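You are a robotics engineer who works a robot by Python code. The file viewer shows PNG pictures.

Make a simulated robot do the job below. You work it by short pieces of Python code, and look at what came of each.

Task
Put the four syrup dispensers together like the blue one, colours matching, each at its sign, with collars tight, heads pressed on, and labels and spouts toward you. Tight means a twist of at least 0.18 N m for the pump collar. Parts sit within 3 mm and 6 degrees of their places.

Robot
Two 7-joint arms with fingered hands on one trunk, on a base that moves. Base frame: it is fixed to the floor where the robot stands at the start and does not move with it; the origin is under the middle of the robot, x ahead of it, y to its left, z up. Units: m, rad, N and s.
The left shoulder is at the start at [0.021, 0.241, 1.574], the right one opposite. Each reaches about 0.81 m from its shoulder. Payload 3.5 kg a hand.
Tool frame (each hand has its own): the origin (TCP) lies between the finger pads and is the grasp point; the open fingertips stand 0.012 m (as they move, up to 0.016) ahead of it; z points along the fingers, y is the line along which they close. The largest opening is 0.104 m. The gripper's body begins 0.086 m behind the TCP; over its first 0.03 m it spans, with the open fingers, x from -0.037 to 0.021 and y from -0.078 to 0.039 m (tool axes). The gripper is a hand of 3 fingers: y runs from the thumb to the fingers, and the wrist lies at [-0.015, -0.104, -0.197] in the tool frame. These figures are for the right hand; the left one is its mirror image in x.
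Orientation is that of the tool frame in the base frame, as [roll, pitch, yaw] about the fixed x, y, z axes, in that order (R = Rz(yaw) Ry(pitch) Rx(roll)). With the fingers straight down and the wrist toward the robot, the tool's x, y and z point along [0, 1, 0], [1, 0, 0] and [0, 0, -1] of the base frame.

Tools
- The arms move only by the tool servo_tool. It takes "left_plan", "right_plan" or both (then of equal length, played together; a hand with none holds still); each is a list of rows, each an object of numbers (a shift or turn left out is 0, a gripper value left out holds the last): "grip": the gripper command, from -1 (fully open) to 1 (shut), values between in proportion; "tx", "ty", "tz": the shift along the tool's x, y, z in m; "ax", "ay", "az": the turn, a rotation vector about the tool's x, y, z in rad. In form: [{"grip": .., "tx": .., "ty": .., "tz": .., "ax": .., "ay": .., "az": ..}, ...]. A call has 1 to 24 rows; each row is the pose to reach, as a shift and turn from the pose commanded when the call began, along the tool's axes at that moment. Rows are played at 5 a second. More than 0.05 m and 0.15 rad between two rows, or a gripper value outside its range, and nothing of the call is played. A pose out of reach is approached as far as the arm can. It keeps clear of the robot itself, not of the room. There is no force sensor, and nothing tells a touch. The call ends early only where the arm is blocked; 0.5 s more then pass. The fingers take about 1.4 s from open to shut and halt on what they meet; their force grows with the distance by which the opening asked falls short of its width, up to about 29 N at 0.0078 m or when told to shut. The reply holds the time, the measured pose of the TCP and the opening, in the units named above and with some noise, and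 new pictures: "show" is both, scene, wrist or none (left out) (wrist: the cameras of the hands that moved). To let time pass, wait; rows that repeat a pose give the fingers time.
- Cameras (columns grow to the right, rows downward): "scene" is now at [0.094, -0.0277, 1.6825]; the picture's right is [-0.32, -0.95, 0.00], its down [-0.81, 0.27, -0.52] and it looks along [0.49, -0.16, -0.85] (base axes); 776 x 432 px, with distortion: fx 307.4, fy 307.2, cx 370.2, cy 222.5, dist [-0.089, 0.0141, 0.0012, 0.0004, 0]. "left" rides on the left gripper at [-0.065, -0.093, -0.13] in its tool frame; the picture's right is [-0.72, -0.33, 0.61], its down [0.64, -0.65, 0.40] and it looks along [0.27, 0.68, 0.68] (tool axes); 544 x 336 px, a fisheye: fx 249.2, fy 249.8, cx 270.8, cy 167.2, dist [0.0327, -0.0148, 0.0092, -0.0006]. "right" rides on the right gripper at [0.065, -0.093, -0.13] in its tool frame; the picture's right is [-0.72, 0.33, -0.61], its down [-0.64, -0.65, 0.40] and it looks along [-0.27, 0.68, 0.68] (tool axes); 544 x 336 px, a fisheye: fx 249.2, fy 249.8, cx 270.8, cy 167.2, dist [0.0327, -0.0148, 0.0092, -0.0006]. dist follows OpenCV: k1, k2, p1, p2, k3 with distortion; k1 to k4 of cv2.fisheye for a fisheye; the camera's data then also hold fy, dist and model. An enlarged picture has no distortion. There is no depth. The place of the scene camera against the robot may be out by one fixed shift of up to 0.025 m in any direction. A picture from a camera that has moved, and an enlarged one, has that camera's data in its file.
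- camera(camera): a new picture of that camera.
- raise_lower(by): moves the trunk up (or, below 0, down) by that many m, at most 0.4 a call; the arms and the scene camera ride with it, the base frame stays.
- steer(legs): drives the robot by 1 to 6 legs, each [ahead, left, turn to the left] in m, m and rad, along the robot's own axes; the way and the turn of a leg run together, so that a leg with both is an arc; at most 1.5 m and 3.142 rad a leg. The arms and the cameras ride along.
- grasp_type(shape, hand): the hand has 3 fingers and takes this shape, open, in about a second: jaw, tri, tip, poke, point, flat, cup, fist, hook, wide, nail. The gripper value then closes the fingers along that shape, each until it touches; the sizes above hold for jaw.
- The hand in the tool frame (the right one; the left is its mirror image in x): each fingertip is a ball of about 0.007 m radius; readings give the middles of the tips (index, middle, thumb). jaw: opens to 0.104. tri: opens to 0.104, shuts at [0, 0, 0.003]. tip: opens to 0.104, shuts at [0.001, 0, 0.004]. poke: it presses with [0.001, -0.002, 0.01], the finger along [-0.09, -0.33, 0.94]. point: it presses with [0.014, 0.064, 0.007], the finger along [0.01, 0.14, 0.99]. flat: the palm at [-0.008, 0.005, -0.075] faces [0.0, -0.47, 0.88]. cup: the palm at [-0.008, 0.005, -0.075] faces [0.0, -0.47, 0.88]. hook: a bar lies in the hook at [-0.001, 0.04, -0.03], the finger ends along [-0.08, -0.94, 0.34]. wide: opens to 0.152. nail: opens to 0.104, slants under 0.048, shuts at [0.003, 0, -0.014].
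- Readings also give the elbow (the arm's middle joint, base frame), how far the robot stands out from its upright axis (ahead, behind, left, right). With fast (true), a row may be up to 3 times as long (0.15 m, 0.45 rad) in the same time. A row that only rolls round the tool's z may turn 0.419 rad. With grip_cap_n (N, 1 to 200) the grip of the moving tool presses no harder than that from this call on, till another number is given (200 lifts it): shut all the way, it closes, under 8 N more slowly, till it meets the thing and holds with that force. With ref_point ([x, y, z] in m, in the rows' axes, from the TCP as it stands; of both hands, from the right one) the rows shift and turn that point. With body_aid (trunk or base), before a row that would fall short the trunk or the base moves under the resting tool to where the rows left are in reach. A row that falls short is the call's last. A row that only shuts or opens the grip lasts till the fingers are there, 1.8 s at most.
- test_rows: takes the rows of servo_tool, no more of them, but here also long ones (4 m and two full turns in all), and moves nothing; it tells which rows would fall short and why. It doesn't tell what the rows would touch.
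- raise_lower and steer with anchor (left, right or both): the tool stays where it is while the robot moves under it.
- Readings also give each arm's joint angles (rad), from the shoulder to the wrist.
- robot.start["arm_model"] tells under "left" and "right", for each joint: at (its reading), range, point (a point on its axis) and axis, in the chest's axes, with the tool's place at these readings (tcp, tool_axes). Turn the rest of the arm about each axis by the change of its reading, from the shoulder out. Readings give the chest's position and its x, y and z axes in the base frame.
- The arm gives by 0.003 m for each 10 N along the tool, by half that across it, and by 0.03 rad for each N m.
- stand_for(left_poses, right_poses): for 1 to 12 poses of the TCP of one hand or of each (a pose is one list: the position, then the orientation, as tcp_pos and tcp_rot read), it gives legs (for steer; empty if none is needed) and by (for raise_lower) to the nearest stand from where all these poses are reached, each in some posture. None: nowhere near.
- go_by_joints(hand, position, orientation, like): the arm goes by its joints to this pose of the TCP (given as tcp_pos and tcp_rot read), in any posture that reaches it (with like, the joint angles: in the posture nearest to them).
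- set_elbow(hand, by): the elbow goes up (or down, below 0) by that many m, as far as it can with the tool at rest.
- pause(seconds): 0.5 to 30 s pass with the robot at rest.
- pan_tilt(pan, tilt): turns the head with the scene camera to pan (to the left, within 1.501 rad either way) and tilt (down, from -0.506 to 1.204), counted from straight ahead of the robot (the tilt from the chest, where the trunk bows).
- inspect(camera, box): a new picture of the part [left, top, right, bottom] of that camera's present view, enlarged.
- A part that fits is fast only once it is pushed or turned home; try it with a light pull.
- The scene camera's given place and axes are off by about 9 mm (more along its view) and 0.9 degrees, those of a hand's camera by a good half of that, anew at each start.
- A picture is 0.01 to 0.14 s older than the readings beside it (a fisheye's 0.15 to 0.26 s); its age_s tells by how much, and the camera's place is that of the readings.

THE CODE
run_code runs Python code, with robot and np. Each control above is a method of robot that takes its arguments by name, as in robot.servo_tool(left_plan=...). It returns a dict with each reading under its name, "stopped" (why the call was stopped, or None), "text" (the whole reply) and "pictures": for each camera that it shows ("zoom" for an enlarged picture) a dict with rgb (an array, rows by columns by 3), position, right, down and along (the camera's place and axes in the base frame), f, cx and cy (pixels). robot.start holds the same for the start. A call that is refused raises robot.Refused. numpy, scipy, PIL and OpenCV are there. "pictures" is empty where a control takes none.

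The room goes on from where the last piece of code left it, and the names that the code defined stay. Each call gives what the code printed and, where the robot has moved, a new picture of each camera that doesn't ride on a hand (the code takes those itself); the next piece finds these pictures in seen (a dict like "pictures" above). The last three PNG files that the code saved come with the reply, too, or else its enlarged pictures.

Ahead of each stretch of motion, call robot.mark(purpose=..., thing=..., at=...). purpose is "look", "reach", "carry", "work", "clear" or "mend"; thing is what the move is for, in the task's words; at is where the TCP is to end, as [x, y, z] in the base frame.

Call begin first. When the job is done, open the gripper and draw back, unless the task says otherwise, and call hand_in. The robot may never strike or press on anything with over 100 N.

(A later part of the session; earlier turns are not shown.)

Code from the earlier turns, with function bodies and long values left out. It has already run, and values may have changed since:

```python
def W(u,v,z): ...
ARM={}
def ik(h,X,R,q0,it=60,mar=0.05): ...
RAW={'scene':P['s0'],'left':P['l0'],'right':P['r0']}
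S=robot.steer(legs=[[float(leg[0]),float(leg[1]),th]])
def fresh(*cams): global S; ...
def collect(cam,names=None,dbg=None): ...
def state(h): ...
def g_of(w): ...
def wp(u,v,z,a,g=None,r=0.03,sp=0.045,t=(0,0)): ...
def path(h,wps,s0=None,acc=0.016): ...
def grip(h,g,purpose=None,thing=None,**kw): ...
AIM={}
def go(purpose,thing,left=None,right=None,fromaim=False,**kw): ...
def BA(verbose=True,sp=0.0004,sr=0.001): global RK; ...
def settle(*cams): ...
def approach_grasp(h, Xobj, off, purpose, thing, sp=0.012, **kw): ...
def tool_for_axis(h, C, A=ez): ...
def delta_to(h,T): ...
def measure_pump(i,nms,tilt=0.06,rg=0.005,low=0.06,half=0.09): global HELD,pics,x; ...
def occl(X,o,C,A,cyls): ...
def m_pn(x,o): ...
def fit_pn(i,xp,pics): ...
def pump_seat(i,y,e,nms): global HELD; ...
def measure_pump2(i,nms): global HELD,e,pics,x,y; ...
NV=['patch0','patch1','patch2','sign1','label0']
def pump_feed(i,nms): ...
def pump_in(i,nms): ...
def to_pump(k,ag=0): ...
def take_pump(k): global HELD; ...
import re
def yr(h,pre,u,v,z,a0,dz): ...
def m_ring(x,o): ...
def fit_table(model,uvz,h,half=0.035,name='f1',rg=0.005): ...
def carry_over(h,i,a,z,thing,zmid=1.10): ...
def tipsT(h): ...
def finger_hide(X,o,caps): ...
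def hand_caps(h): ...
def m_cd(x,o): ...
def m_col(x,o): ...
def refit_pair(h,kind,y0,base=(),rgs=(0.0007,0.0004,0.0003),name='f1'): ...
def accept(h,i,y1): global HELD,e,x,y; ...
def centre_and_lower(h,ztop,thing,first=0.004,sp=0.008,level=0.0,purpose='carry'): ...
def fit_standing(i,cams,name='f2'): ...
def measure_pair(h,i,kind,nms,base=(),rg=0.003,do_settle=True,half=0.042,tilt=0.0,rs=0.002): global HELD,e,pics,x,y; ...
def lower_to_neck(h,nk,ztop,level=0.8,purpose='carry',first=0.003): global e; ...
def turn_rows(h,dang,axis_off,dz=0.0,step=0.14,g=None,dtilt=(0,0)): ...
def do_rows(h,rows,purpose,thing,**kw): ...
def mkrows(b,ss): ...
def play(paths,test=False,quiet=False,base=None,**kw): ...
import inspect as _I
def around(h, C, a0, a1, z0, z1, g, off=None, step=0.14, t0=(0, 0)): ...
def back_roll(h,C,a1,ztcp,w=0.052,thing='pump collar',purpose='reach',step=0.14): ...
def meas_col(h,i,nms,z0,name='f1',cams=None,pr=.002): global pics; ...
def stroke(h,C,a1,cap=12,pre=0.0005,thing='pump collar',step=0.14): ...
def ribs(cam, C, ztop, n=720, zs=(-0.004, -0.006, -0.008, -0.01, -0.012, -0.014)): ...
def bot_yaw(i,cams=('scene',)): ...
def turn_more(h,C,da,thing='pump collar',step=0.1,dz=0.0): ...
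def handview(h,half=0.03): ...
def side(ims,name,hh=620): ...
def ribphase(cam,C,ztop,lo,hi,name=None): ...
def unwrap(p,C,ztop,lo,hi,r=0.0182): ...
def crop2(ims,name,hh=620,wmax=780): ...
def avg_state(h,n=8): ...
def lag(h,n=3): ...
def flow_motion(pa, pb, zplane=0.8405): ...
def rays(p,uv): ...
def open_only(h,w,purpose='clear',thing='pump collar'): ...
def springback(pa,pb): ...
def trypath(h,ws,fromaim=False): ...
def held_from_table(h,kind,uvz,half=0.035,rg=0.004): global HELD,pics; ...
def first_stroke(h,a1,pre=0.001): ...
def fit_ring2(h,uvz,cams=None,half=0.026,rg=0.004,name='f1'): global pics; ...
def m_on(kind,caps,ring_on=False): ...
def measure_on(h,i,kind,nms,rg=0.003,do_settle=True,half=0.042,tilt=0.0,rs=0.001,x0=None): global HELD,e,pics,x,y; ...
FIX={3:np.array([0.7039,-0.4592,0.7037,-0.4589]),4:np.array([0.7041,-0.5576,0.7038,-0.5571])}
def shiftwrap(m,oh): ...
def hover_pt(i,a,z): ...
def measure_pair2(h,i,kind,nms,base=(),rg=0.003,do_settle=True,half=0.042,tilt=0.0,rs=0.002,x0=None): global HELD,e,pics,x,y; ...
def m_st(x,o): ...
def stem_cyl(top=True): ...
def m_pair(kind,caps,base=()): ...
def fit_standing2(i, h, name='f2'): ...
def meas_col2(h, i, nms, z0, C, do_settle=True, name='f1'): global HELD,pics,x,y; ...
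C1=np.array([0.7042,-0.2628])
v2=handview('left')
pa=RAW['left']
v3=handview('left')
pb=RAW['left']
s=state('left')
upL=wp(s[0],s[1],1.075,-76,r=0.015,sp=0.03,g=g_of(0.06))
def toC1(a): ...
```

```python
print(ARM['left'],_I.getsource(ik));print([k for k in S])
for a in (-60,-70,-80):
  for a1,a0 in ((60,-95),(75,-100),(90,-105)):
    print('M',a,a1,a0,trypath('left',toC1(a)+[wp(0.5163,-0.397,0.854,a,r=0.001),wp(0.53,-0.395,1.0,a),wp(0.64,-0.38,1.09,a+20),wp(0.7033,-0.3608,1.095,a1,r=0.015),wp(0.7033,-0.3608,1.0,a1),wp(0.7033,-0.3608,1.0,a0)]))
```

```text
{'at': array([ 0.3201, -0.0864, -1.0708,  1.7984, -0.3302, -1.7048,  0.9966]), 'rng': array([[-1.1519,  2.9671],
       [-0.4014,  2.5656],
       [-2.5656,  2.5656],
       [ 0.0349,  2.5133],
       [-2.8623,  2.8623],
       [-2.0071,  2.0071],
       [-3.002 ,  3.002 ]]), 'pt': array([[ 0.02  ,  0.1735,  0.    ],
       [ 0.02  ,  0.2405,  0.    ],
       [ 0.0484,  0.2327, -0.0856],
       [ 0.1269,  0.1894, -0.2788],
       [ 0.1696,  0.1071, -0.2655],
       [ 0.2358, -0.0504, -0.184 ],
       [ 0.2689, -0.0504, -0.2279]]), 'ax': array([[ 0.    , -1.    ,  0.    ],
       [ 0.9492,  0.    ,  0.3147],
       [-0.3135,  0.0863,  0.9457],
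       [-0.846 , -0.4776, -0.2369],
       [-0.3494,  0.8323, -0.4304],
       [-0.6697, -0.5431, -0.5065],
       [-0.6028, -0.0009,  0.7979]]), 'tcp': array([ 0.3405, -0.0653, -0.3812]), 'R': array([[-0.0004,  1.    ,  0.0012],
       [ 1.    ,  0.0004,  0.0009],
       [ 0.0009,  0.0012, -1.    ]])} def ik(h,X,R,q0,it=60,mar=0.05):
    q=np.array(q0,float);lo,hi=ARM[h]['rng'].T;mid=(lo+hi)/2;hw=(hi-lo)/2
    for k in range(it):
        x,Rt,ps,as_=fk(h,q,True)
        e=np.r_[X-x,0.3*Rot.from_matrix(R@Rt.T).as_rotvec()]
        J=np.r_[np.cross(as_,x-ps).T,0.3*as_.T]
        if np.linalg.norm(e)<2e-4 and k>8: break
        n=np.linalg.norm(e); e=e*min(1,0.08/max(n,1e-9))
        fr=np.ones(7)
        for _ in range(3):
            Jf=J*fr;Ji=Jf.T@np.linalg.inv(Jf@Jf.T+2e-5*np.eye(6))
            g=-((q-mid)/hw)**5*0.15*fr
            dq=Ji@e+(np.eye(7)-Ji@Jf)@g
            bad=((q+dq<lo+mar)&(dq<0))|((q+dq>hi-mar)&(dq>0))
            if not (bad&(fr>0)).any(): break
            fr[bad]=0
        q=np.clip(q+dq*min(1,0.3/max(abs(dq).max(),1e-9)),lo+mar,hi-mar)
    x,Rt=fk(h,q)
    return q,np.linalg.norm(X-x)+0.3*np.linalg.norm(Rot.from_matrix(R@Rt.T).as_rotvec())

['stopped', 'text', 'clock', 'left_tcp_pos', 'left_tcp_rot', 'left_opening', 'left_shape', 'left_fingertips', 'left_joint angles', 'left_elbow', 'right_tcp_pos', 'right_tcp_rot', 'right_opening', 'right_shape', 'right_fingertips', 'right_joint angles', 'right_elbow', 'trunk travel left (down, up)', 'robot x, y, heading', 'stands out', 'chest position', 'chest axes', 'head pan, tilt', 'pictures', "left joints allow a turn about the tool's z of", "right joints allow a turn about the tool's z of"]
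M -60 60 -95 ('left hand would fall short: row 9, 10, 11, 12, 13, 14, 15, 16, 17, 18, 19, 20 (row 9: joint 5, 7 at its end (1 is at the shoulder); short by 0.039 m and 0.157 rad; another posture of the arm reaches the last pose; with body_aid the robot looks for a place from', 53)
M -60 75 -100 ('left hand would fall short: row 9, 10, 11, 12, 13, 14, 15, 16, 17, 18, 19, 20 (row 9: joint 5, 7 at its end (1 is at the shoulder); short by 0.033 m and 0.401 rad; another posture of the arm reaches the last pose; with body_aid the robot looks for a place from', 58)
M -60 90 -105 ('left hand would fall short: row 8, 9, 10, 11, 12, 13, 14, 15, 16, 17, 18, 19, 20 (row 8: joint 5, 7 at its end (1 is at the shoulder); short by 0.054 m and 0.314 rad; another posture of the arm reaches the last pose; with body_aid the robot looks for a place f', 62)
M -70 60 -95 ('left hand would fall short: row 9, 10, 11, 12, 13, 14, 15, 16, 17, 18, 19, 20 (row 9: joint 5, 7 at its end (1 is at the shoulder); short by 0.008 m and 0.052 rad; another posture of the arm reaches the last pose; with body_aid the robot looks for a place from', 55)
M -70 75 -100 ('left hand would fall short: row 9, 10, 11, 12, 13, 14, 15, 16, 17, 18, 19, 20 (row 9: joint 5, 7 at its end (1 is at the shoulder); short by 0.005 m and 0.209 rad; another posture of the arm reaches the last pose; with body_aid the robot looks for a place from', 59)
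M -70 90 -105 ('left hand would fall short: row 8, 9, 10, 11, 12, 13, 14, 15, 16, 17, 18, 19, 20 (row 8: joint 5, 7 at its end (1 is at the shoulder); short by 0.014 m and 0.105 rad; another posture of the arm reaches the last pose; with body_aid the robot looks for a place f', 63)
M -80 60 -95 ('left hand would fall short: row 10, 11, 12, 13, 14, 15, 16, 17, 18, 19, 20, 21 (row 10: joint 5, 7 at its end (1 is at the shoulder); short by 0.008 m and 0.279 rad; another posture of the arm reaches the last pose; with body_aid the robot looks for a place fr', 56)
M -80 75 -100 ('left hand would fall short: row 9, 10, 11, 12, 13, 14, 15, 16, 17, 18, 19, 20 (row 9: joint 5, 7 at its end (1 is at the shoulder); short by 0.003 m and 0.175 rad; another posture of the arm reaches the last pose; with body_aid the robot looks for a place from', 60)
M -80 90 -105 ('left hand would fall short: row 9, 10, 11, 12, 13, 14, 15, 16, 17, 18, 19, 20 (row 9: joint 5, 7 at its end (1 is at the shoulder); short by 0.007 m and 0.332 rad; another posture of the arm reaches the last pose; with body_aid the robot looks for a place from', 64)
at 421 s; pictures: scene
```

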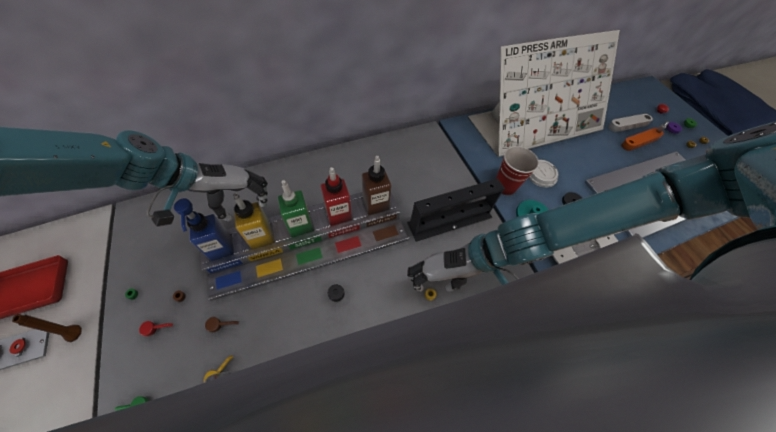

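```python
def tp(h,ws,n=24):
    t,k=trypath(h,ws);m=re.search(r'\(row (\d+): ([^;]*)',t)
    if not m: return 'ok'
    p=path(h,ws);idx=np.unique(np.round(np.linspace(0,len(p)-1,min(len(p),24))).astype(int));s_=p[idx[int(m.group(1))-1]]
    return 'short at %s yaw %.0f: %s'%(np.round(s_[:3],3),np.degrees(s_[3]),m.group(2)[:40])
def toC1(a,au=-30): return [wp(s[0],s[1],1.075,au,r=0.015,sp=0.03,g=g_of(0.06)),wp(0.60,-0.335,1.085,(a+au)/2,r=0.06),wp(0.5163,-0.397,1.0,a,r=0.05),wp(0.5163,-0.397,0.925,a)]
for au in (-45,-25):
  for a in (-40,-25,-10,10):
    print(au,a,tp('left',toC1(a,au)+[wp(0.5163,-0.397,0.854,a)]))
    for a1,a0 in ((60,-95),(75,-100),(90,-105)):
        print('   M',a1,a0,tp('left',toC1(a,au)+[wp(0.5163,-0.397,0.854,a,r=0.001),wp(0.53,-0.395,1.0,a),wp(0.64,-0.38,1.09,a+20),wp(0.7033,-0.3608,1.095,a1,r=0.015),wp(0.7033,-0.3608,1.0,a1),wp(0.7033,-0.3608,1.0,a0)]))
```

```text
-45 -40 short at [ 0.701 -0.266  1.068] yaw -48: joint 3, 7 at its end (1 is at the shoul
   M 60 -95 short at [ 0.516 -0.397  0.956] yaw -40: joint 5, 7 at its end (1 is at the shoul
   M 75 -100 short at [ 0.545 -0.375  1.03 ] yaw -41: joint 5, 7 at its end (1 is at the shoul
   M 90 -105 short at [ 0.525 -0.391  1.   ] yaw -40: joint 5, 7 at its end (1 is at the shoul
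-45 -25 short at [ 0.701 -0.266  1.068] yaw -48: joint 3, 7 at its end (1 is at the shoul
   M 60 -95 short at [ 0.577 -0.352  1.059] yaw -32: joint 5, 7 at its end (1 is at the shoul
   M 75 -100 short at [ 0.546 -0.375  1.03 ] yaw -29: joint 5, 7 at its end (1 is at the shoul
   M 90 -105 short at [ 0.611 -0.328  1.077] yaw -36: joint 5, 7 at its end (1 is at the shoul
-45 -10 short at [ 0.701 -0.266  1.068] yaw -48: joint 3, 7 at its end (1 is at the shoul
   M 60 -95 short at [ 0.578 -0.351  1.06 ] yaw -23: joint 5, 7 at its end (1 is at the shoul
   M 75 -100 short at [ 0.582 -0.349  1.063] yaw -24: joint 5, 7 at its end (1 is at the shoul
   M 90 -105 short at [ 0.613 -0.326  1.078] yaw -30: joint 5, 7 at its end (1 is at the shoul
-45 10 short at [ 0.701 -0.266  1.069] yaw -47: joint 3, 7 at its end (1 is at the shoul
   M 60 -95 short at [ 0.634 -0.312  1.081] yaw -27: joint 5, 7 at its end (1 is at the shoul
   M 75 -100 short at [ 0.604 -0.333  1.076] yaw -18: joint 5, 7 at its end (1 is at the shoul
   M 90 -105 short at [ 0.58  -0.35   1.063] yaw -11: joint 5, 7 at its end (1 is at the shoul
-25 -40 short at [ 0.668 -0.289  1.078] yaw -27: joint 5, 7 at its end (1 is at the shoul
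   M 60 -95 short at [ 0.673 -0.285  1.078] yaw -27: joint 5, 7 at its end (1 is at the shoul
   M 75 -100 short at [ 0.634 -0.312  1.081] yaw -30: joint 5, 7 at its end (1 is at the shoul
   M 90 -105 short at [ 0.632 -0.313  1.08 ] yaw -30: joint 5, 7 at its end (1 is at the shoul
-25 -25 short at [ 0.701 -0.266  1.04 ] yaw -48: joint 3, 7 at its end (1 is at the shoul
   M 60 -95 short at [ 0.673 -0.285  1.078] yaw -25: joint 5, 7 at its end (1 is at the shoul
   M 75 -100 short at [ 0.671 -0.287  1.078] yaw -25: joint 5, 7 at its end (1 is at the shoul
   M 90 -105 short at [ 0.639 -0.309  1.081] yaw -25: joint 5, 7 at its end (1 is at the shoul
-25 -10 short at [ 0.701 -0.266  1.04 ] yaw -48: joint 3, 7 at its end (1 is at the shoul
   M 60 -95 short at [ 0.602 -0.334  1.074] yaw -18: joint 5, 7 at its end (1 is at the shoul
   M 75 -100 short at [ 0.671 -0.286  1.078] yaw -23: joint 5, 7 at its end (1 is at the shoul
   M 90 -105 short at [ 0.639 -0.308  1.081] yaw -20: joint 5, 7 at its end (1 is at the shoul
-25 10 short at [ 0.701 -0.266  1.04 ] yaw -48: joint 3, 7 at its end (1 is at the shoul
   M 60 -95 short at [ 0.646 -0.304  1.08 ] yaw -15: joint 5, 7 at its end (1 is at the shoul
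   M 75 -100 short at [ 0.677 -0.282  1.077] yaw -21: joint 5, 7 at its end (1 is at the shoul
   M 90 -105 short at [ 0.675 -0.284  1.078] yaw -20: joint 5, 7 at its end (1 is at the shoul
at 421 s; pictures: scene
```

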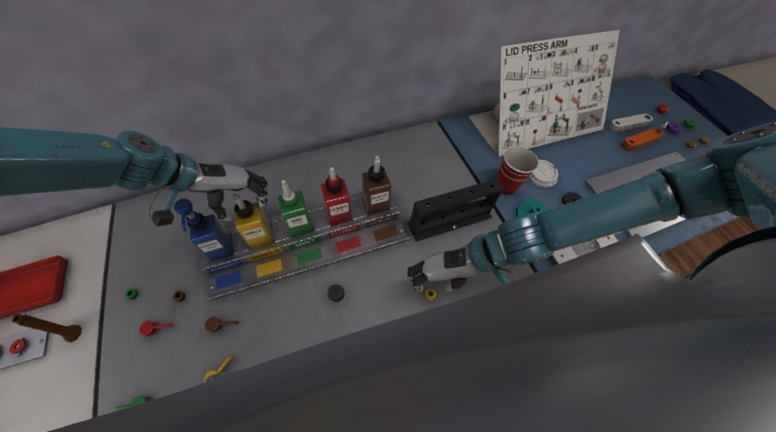

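```python
def toC1(a,au=-30,z1=1.003): return [wp(0.7035,-0.2655,z1,au,r=0.02,sp=0.03,g=g_of(0.06)),wp(0.7035,-0.265,1.075,au+8,r=0.015,sp=0.03),wp(0.60,-0.335,1.085,(a+au)/2,r=0.06),wp(0.5163,-0.397,1.0,a,r=0.05),wp(0.5163,-0.397,0.925,a)]
for au in (-40,-25):
  for a in (-25,-10,10):
    print(au,a,tp('left',toC1(a,au)+[wp(0.5163,-0.397,0.854,a)]))
    for a1,a0 in ((60,-95),(75,-100),(90,-105)):
        print('   M',a1,a0,tp('left',toC1(a,au)+[wp(0.5163,-0.397,0.854,a,r=0.001),wp(0.53,-0.395,1.0,a),wp(0.64,-0.38,1.09,a+20),wp(0.7033,-0.3608,1.095,a1,r=0.015),wp(0.7033,-0.3608,1.0,a1),wp(0.7033,-0.3608,1.0,a0)]))
```

```text
-40 -25 ok
   M 60 -95 ok
   M 75 -100 ok
   M 90 -105 ok
-40 -10 ok
   M 60 -95 ok
   M 75 -100 ok
   M 90 -105 ok
-40 10 ok
   M 60 -95 ok
   M 75 -100 ok
   M 90 -105 ok
-25 -25 ok
   M 60 -95 ok
   M 75 -100 ok
   M 90 -105 ok
-25 -10 ok
   M 60 -95 ok
   M 75 -100 ok
   M 90 -105 ok
-25 10 ok
   M 60 -95 ok
   M 75 -100 ok
   M 90 -105 ok
at 421 s; pictures: scene
```

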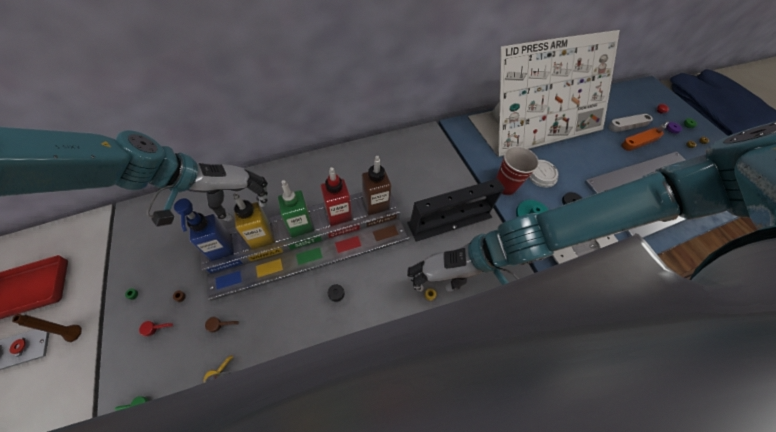

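```python
r=go('reach','pump collar',left=toC1(-28,-35),fromaim=True)
settle('left','scene');xc,_=fit_table(m_col,(0.5163,-0.397,0.8585),'left')
```

```text
left uvz [ 0.5161 -0.3984  0.9238] yaw -28.3 tilt [2.6 2.7] open 0.0586 q [1.136, 0.236, -2.176, 1.833, 0.148, -1.11, 1.773]
t 425.2 stopped None chest [ 0.2111 -0.3913  1.4131]
  reached-aim [-0.2 -1.4 -1.2 -6.1  2.6  2.7]
part [ 0.5175 -0.397   0.8611] [156]
at 426 s; pictures: scene, f1.png
```

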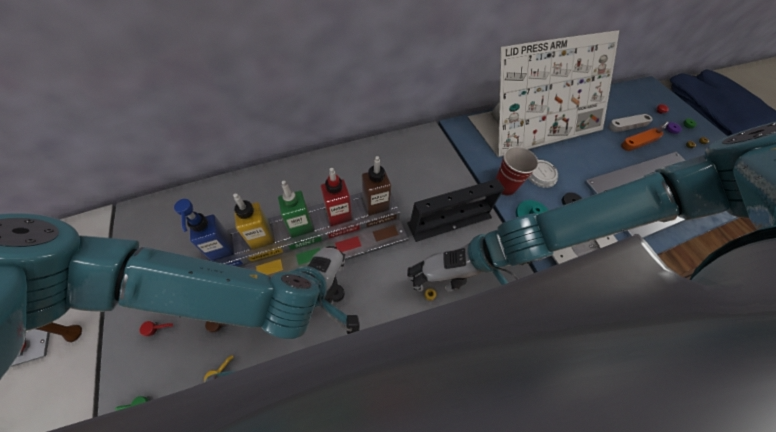

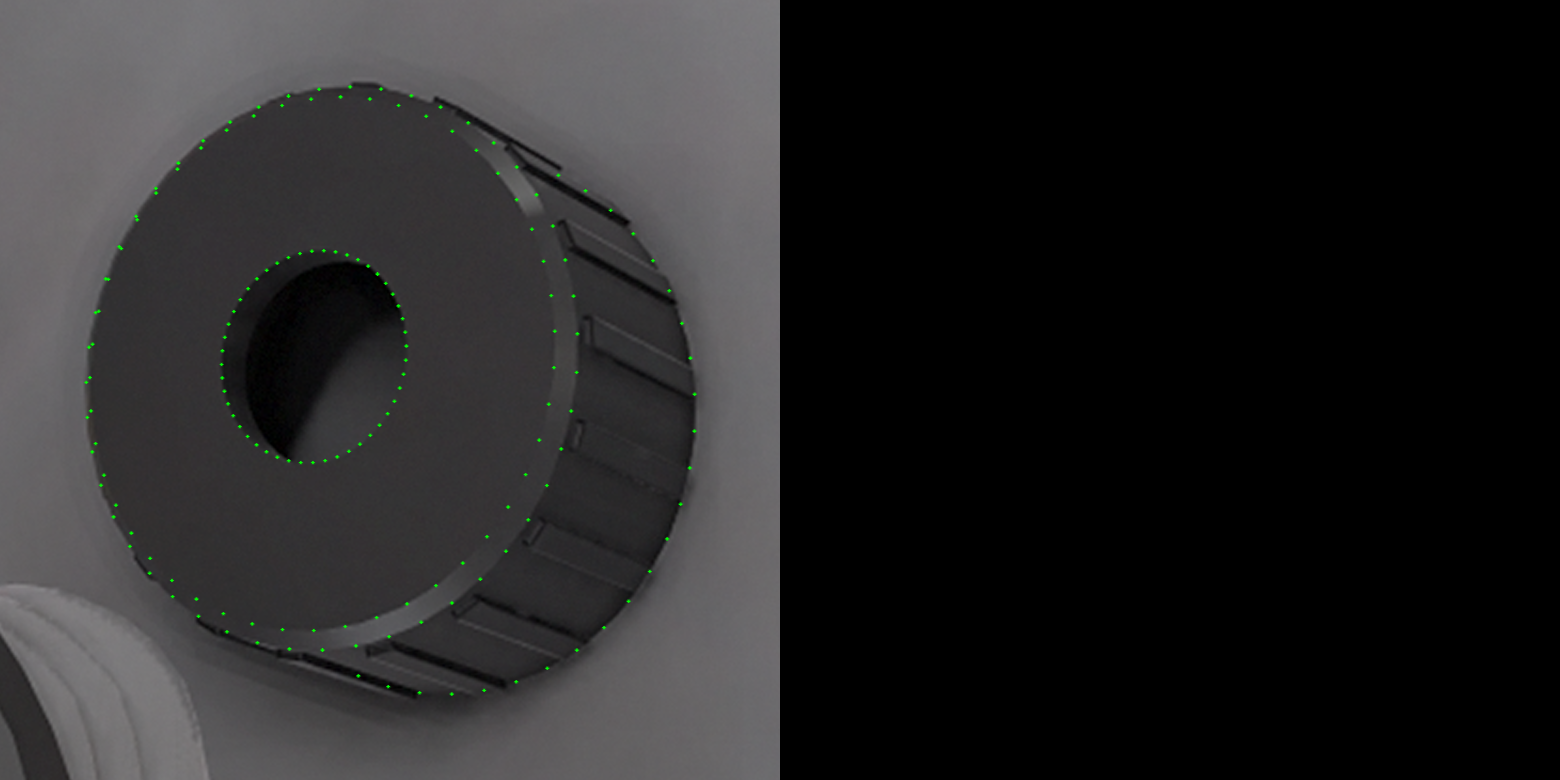

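```python
top=(0.518,-0.397,0.860)
approach_grasp('left',W(*top),[0.0022,-0.0012,-0.0045],'reach','pump collar',sp=0.02)
grip('left',1,grip_cap_n=12)
settle('left');xh=held_from_table('left','col',top);print(S['left_fingertips'])
s=state('left');hv=hover_pt(2,90,1.073)
ws=[wp(s[0]+0.003,s[1],0.93,-28,sp=0.03,r=0.03),wp(0.56,-0.39,1.05,0,r=0.06),wp(hv[0],hv[1],1.095,90,r=0.015),wp(*hv,90,sp=0.012)]
t=tp('left',ws+[wp(hv[0],hv[1],1.0,90),wp(0.7033,-0.3608,1.0,-105),wp(0.7033,-0.3608,1.0,90)]);print(t)
NM=['patch1','patch2','patch3','sign1','sign2','sign3']
if t=='ok' and 0.02<S['left_opening']<0.033:
    go('carry','pump collar',left=ws,fromaim=True)
    measure_pair2('left',2,'col',NM,tilt=0.03)
```

```text
shift [  3.5141  -1.534  -69.9553]
left uvz [ 0.5186 -0.3995  0.8524] yaw -28.3 tilt [0.8 3.6] open 0.0586 q [0.913, 0.223, -2.098, 1.55, 0.014, -0.958, 1.702]
t 427.2 stopped None chest [ 0.2111 -0.3913  1.4131]
  reached-aim [-1.2 -1.  -2.6 -6.1  0.8  3.6]
left uvz [ 0.5185 -0.3995  0.8527] yaw -28.3 tilt [0.8 3.6] open 0.029 q [0.913, 0.223, -2.098, 1.552, 0.012, -0.96, 1.703]
t 429.0 stopped None chest [ 0.211  -0.3913  1.4131]
[[-0.0056, 0.0199, 0.0038], [0.011, 0.0185, 0.0043], [-0.0004, -0.025, 0.0029]]
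part [ 0.5153 -0.3961  0.8598  0.0094 -0.0032] held [ 1.4 -2.9 -6.4]
[[-0.006, 0.0183, 0.0046], [0.011, 0.0185, 0.0043], [-0.0004, -0.025, 0.0029]]
short at [ 0.703 -0.361  1.   ] yaw 90: joint 2 at its end (1 is at the shoulder
at 430 s; pictures: scene, f1.png
```

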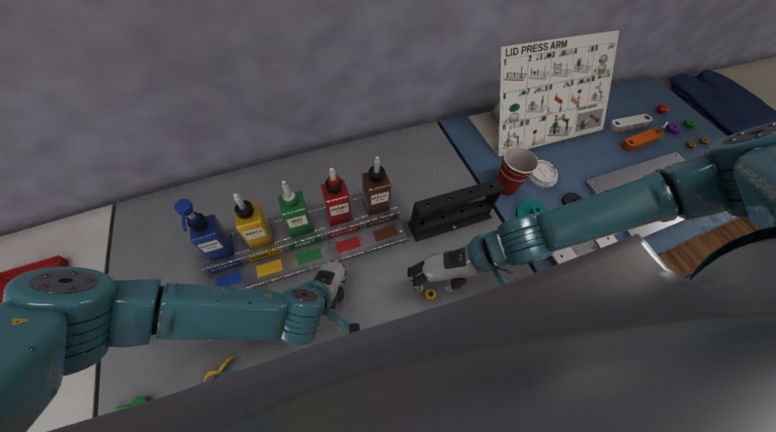

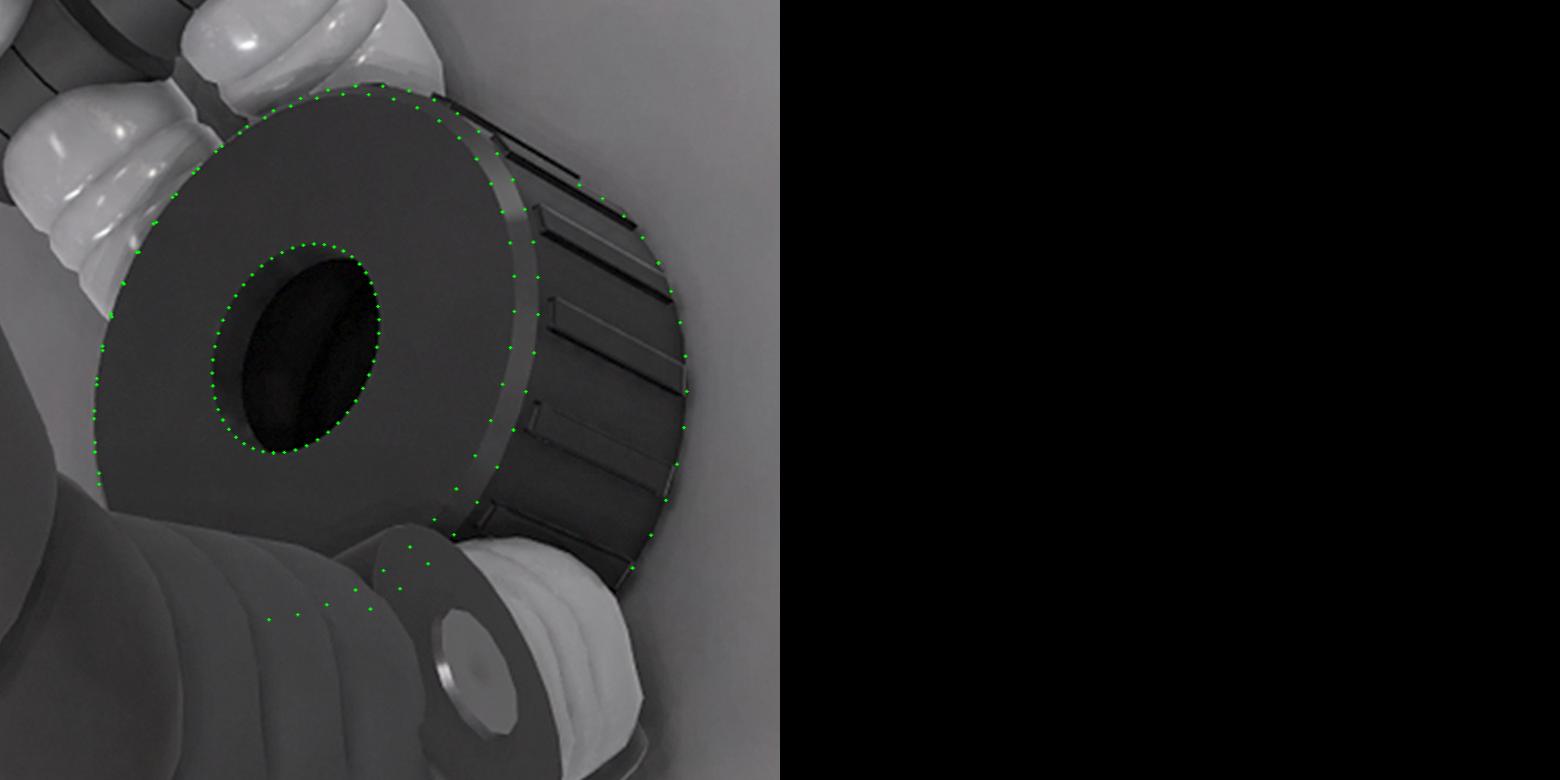

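```python
def carryM(a1):
    hv=hover_pt(2,a1,1.073)
    return [wp(s[0]+0.003,s[1],0.93,-28,sp=0.03,r=0.03),wp(0.56,-0.39,1.05,0,r=0.06),wp(hv[0],hv[1],1.095,a1,r=0.015),wp(*hv,a1,sp=0.012)]
for a1,a0 in ((87,-106),(85,-108),(82,-112),(80,-115),(75,-120)):
    hv=hover_pt(2,a1,1.073);lo=hover_pt(2,a0,1.003)
    print(a1,a0,tp('left',carryM(a1)+[wp(hv[0],hv[1],1.0,a1),wp(*lo,a0),wp(hv[0],hv[1],0.996,a1)]))
```

```text
87 -106 short at [ 0.705 -0.358  0.996] yaw 87: joint 2 at its end (1 is at the shoulder
85 -108 ok
82 -112 ok
80 -115 ok
75 -120 ok
at 430 s; pictures: scene
```

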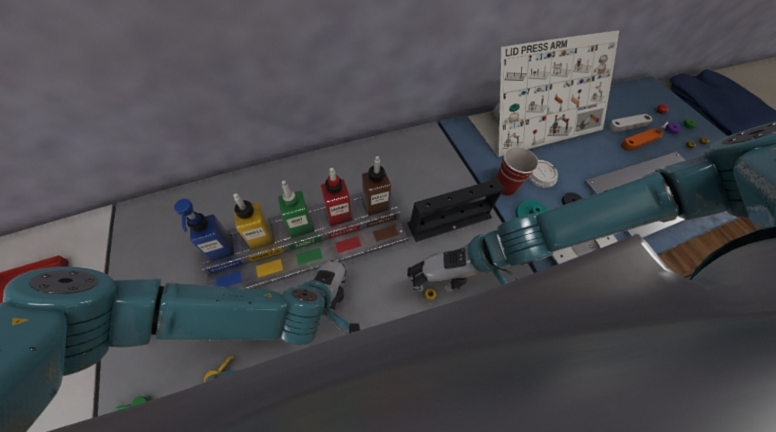

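```python
go('carry','pump collar',left=carryM(80),fromaim=True)
measure_pair2('left',2,'col',NM,tilt=0.03)
```

```text
left uvz [ 0.7034 -0.3586  1.0659] yaw 79.7 tilt [ 0.4 -1.1] open 0.0287 q [1.272, -0.188, -1.587, 0.813, 0.883, -1.88, 2.4]
t 433.8 stopped None chest [ 0.2101 -0.3918  1.4131]
  reached-aim [-1.8 -0.3 -0.7 -4.9  0.4 -1.1]
('scene', 'g113') [-0.  -0.   0.   0.1  0.  -0.1] rms 0.25 n 24
part [ 0.702  -0.3604  1.0719] tilt [ 6. 13.] stem [ 0.7032 -0.3601] [ 1. 29.] camshift [-0.  -0.2  0.3] [189, 228] 
 stem step - part top [  2.26   0.27 -36.01] held [ 1.5 -2.2 -5.5] [[-0.006, 0.0183, 0.0046], [0.011, 0.0185, 0.0043], [-0.0004, -0.025, 0.0029]]
at 434 s; pictures: scene, f1.png
```

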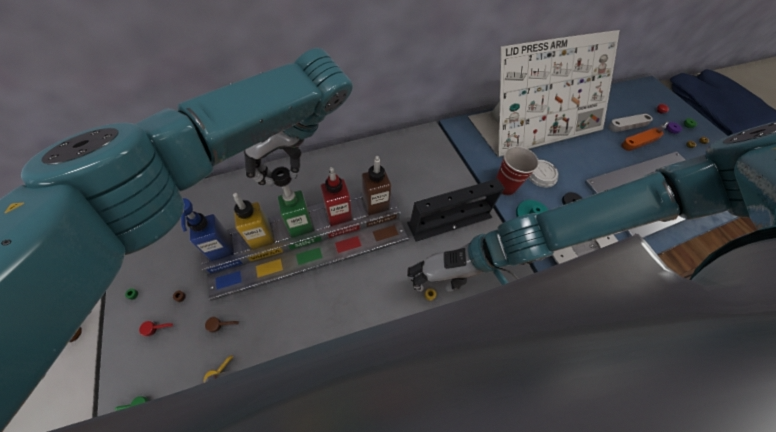

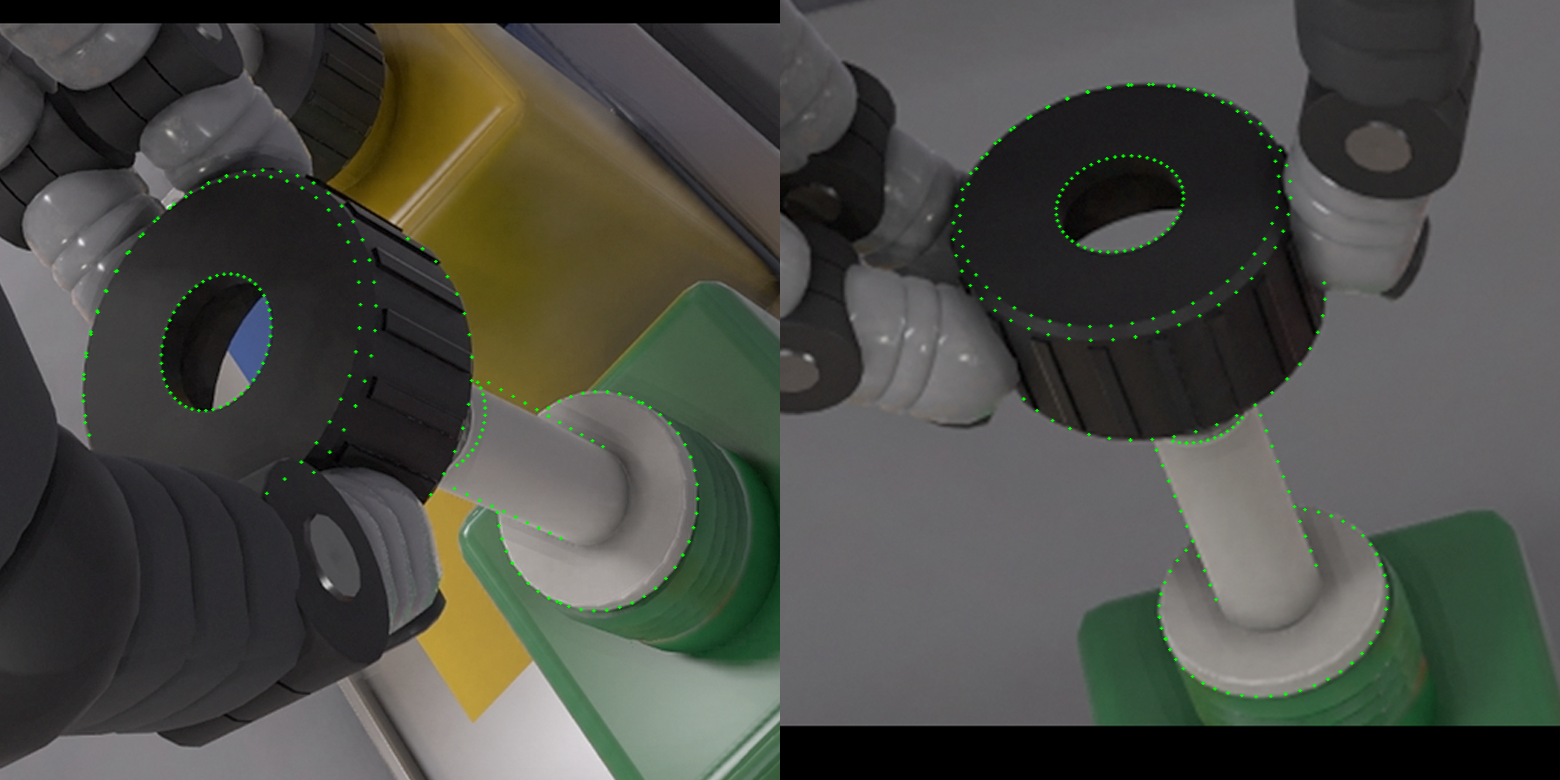

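```python
exec(_I.getsource(measure_pair2).replace('.002,.002,.02,.02,.0015','.002,.002,.004,.004,.0015').replace("N=STEM.get(i,np.r_[UV(EXTRA['neck%d'%i])[:2],0,0])","N=np.r_[STEM.get(i,UV(EXTRA['neck%d'%i]))[:2],0,0]").replace('def measure_pair2','def measure_pair3'))
e=np.array([0.0012,0.0003,0])
centre_and_lower('left',1.043,'pump collar',level=1.0)
measure_pair3('left',2,'col',NM);nk=fit_standing2(2,'left',name=None)
```

```text
left uvz [ 0.7051 -0.3581  1.0369] yaw 79.6 tilt [-2.2 -8.7] open 0.0287 q [1.222, -0.227, -1.606, 0.71, 0.846, -1.801, 2.381]
t 435.5 stopped None chest [ 0.21   -0.3917  1.4131]
  reached-aim [-1.3 -0.  -0.8 -6.9  3.8  4.2]
('scene', 'g114') [-0.  -0.   0.   0.1  0.  -0.1] rms 0.24 n 24
part [ 0.7046 -0.3602  1.0421] tilt [ -8. -16.] stem [ 0.7039 -0.3602] [-1. -3.] camshift [ 0.4 -0.1  1.2] [199, 228] 
 stem step - part top [-0.85  0.07 -6.2 ] held [ 1.6 -2.6 -5. ] [[-0.006, 0.0183, 0.0046], [0.011, 0.0185, 0.0043], [-0.0004, -0.025, 0.0029]]
bottle 2 neck [ 0.7035 -0.3609  0.9966] yaw -0.1 tilt [9. 0.] [122, 68]
at 436 s; pictures: scene, f1.png
```

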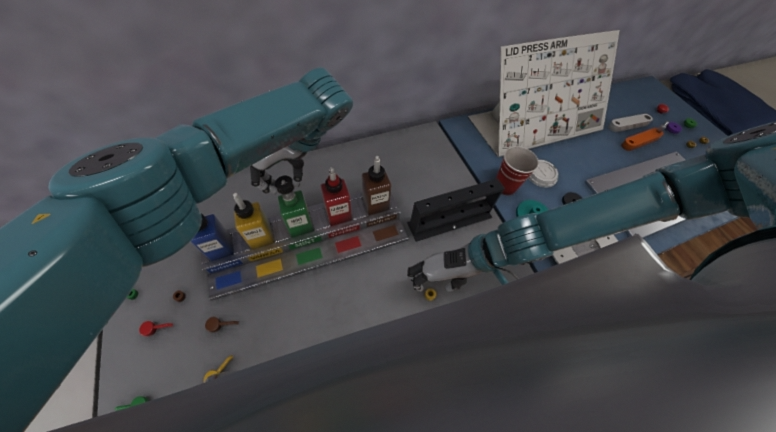

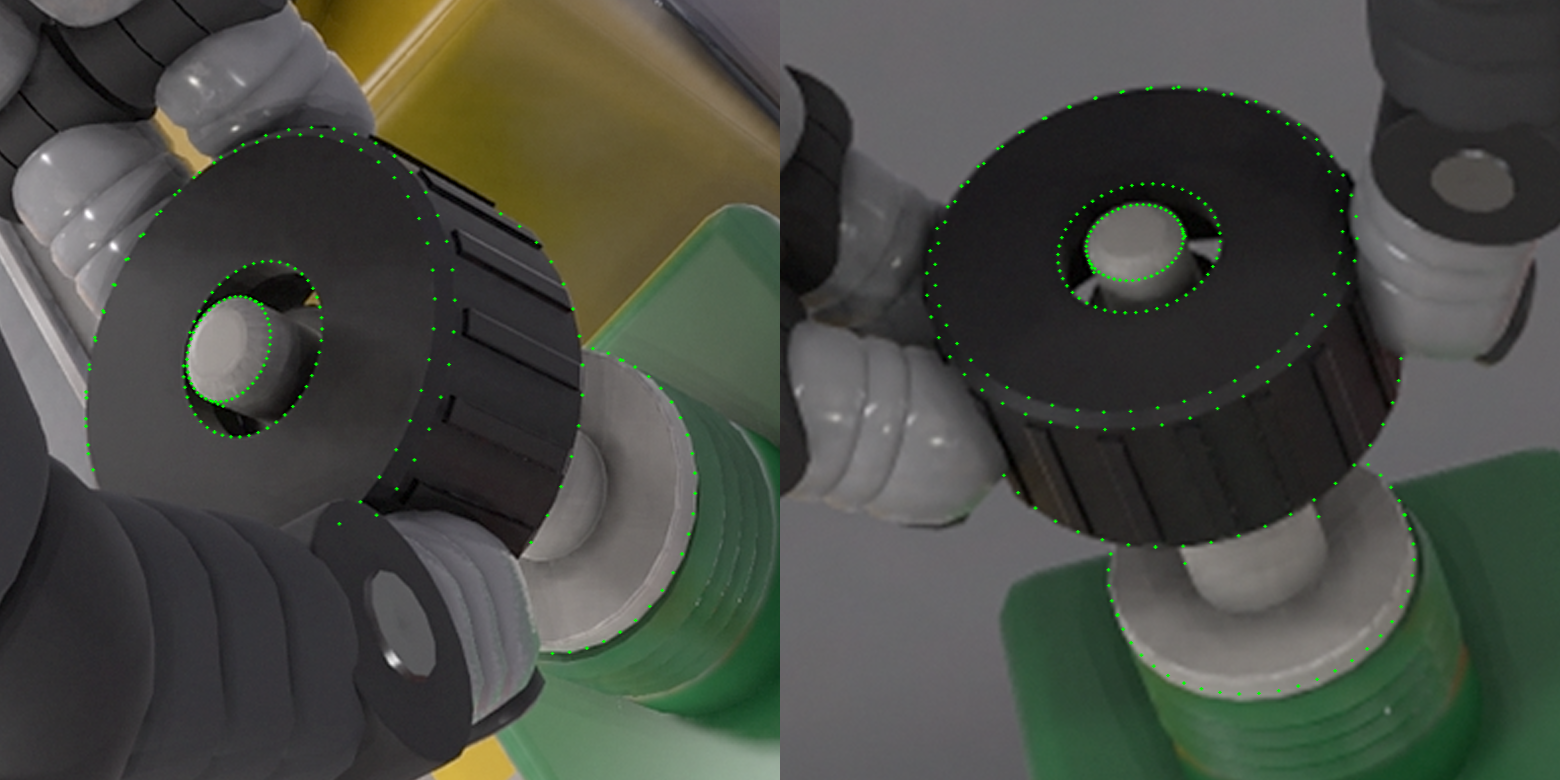

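```python
e=np.array([-0.001,-0.0002,0])
centre_and_lower('left',1.027,'pump collar',first=0.001,sp=0.005,level=0.8)
measure_pair3('left',2,'col',NM);nk=fit_standing2(2,'left')
```

```text
left uvz [ 0.7042 -0.3602  1.0221] yaw 79.7 tilt [-0.6  0.1] open 0.0284 q [1.194, -0.274, -1.614, 0.609, 0.831, -1.754, 2.349]
t 437.2 stopped None chest [ 0.2102 -0.3916  1.413 ]
  reached-aim [-1.2 -2.  -0.5 -4.9 -1.3 -0.1]
('scene', 'g115') [-0.  -0.   0.   0.1  0.  -0.1] rms 0.25 n 24
part [ 0.7037 -0.3615  1.0278] tilt [-6. -6.] stem [ 0.7036 -0.3611] [-3.  2.] camshift [ 0.1 -0.2  0.7] [211, 243] 
 stem step - part top [-0.01  0.58  8.13] held [ 1.3 -2.3 -5.3] [[-0.006, 0.0183, 0.0046], [0.011, 0.0185, 0.0043], [-0.0004, -0.025, 0.0029]]
bottle 2 neck [ 0.7033 -0.361   0.9968] yaw -1.1 tilt [2. 0.] [127, 63]
at 438 s; pictures: scene, f1.png, f2.png
```

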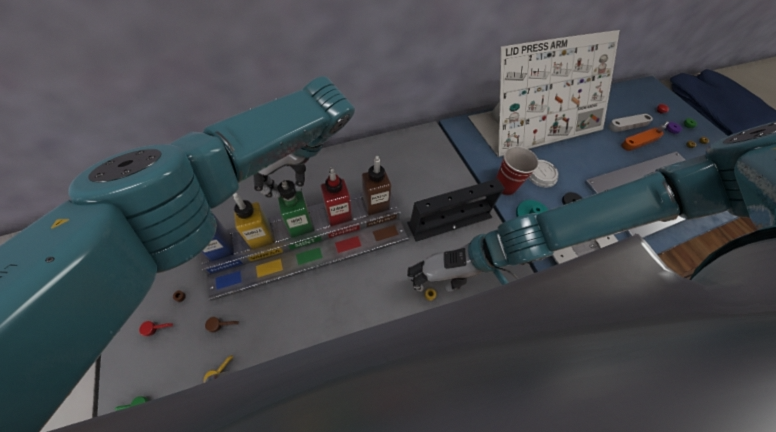

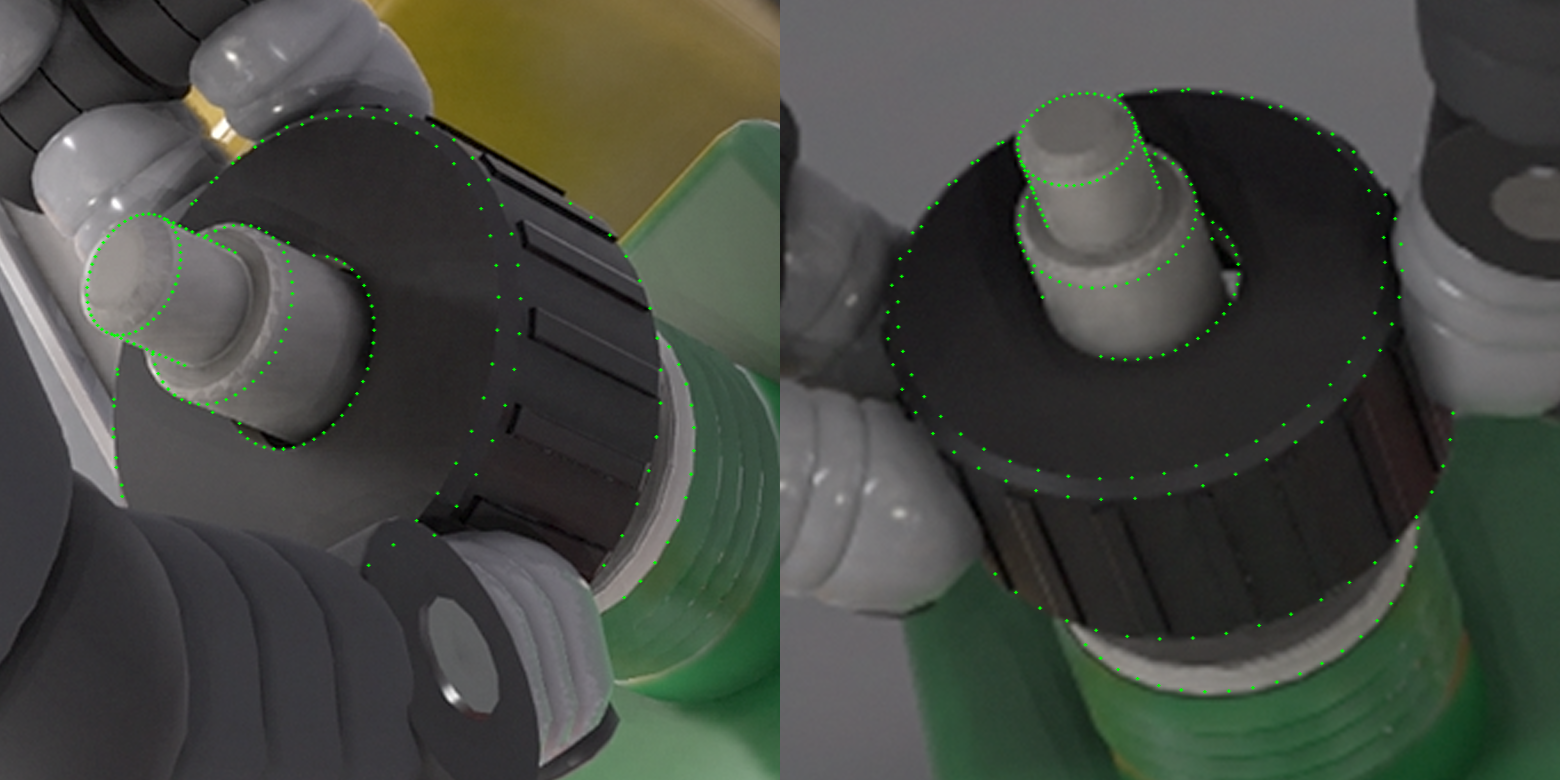

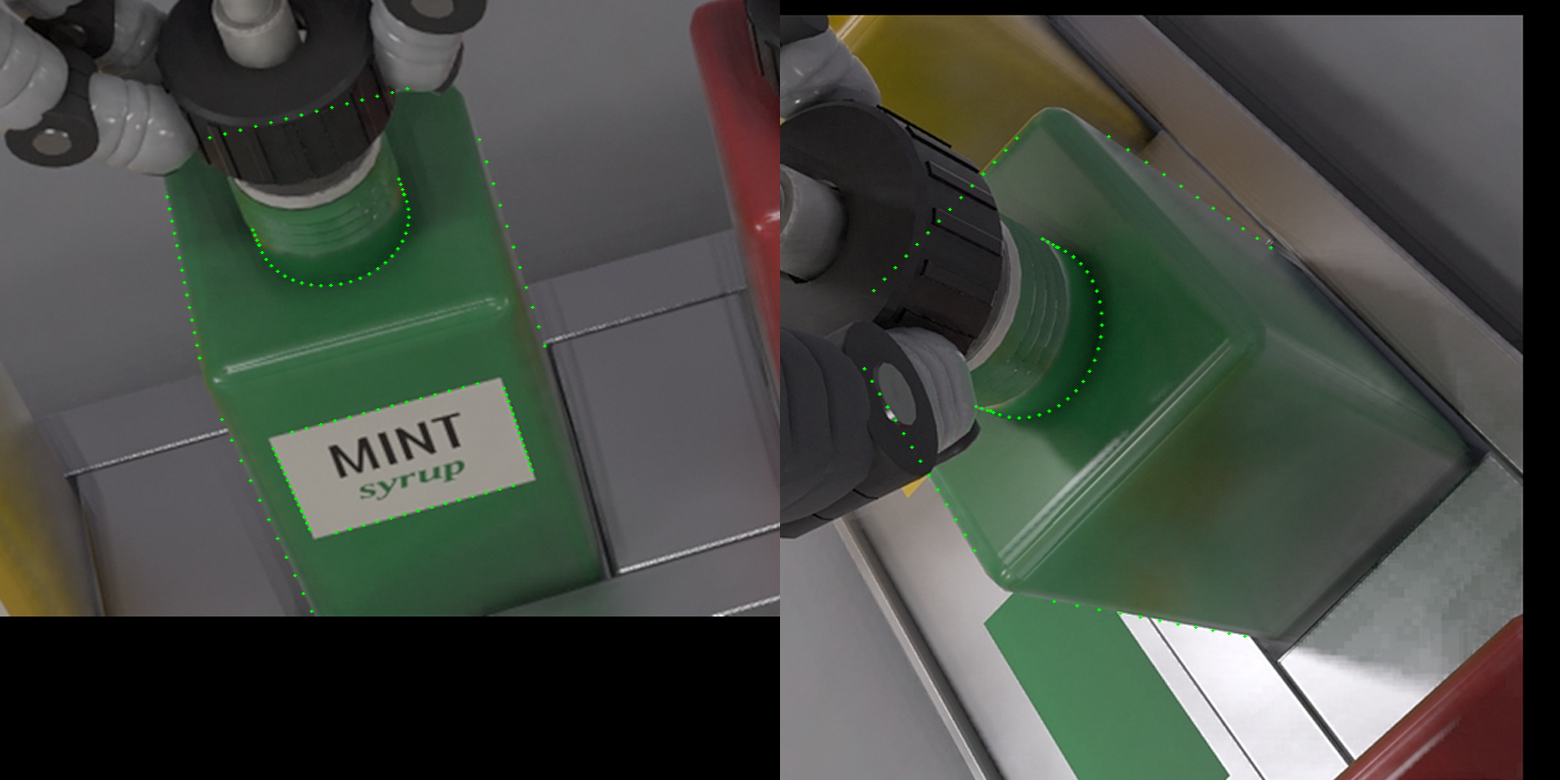

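```python
lower_to_neck('left',np.array([0.7034,-0.3611]),1.0168,level=0.0)
measure_pair3('left',2,'col',NM,base=(1.0,));nk=fit_standing2(2,'left',name=None)
```

```text
lateral [-0.4006  0.5416  0.    ]
left uvz [ 0.7039 -0.3595  1.0108] yaw 79.7 tilt [-0.6  0.1] open 0.0284 q [1.171, -0.29, -1.621, 0.565, 0.819, -1.724, 2.342]
t 438.6 stopped None chest [ 0.2101 -0.3916  1.4131]
  reached-aim [-1.1 -1.9 -0.8 -4.9 -1.3 -0.1]
('scene', 'g116') [-0.  -0.   0.1  0.1  0.  -0.1] rms 0.25 n 24
part [ 0.7027 -0.3607  1.0155] tilt [-2. -8.] stem [ 0.7033 -0.3609] [-0. -0.] camshift [-0.6  0.3  1.2] [187, 230] 
 stem step - part top [ 0.64 -0.11 20.37] held [ 0.7 -2.3 -4.6] [[-0.006, 0.0183, 0.0046], [0.011, 0.0185, 0.0043], [-0.0004, -0.025, 0.0029]]
bottle 2 neck [ 0.7035 -0.3609  0.9965] yaw -1.1 tilt [1. 2.] [120, 65]
at 439 s; pictures: scene, f1.png
```

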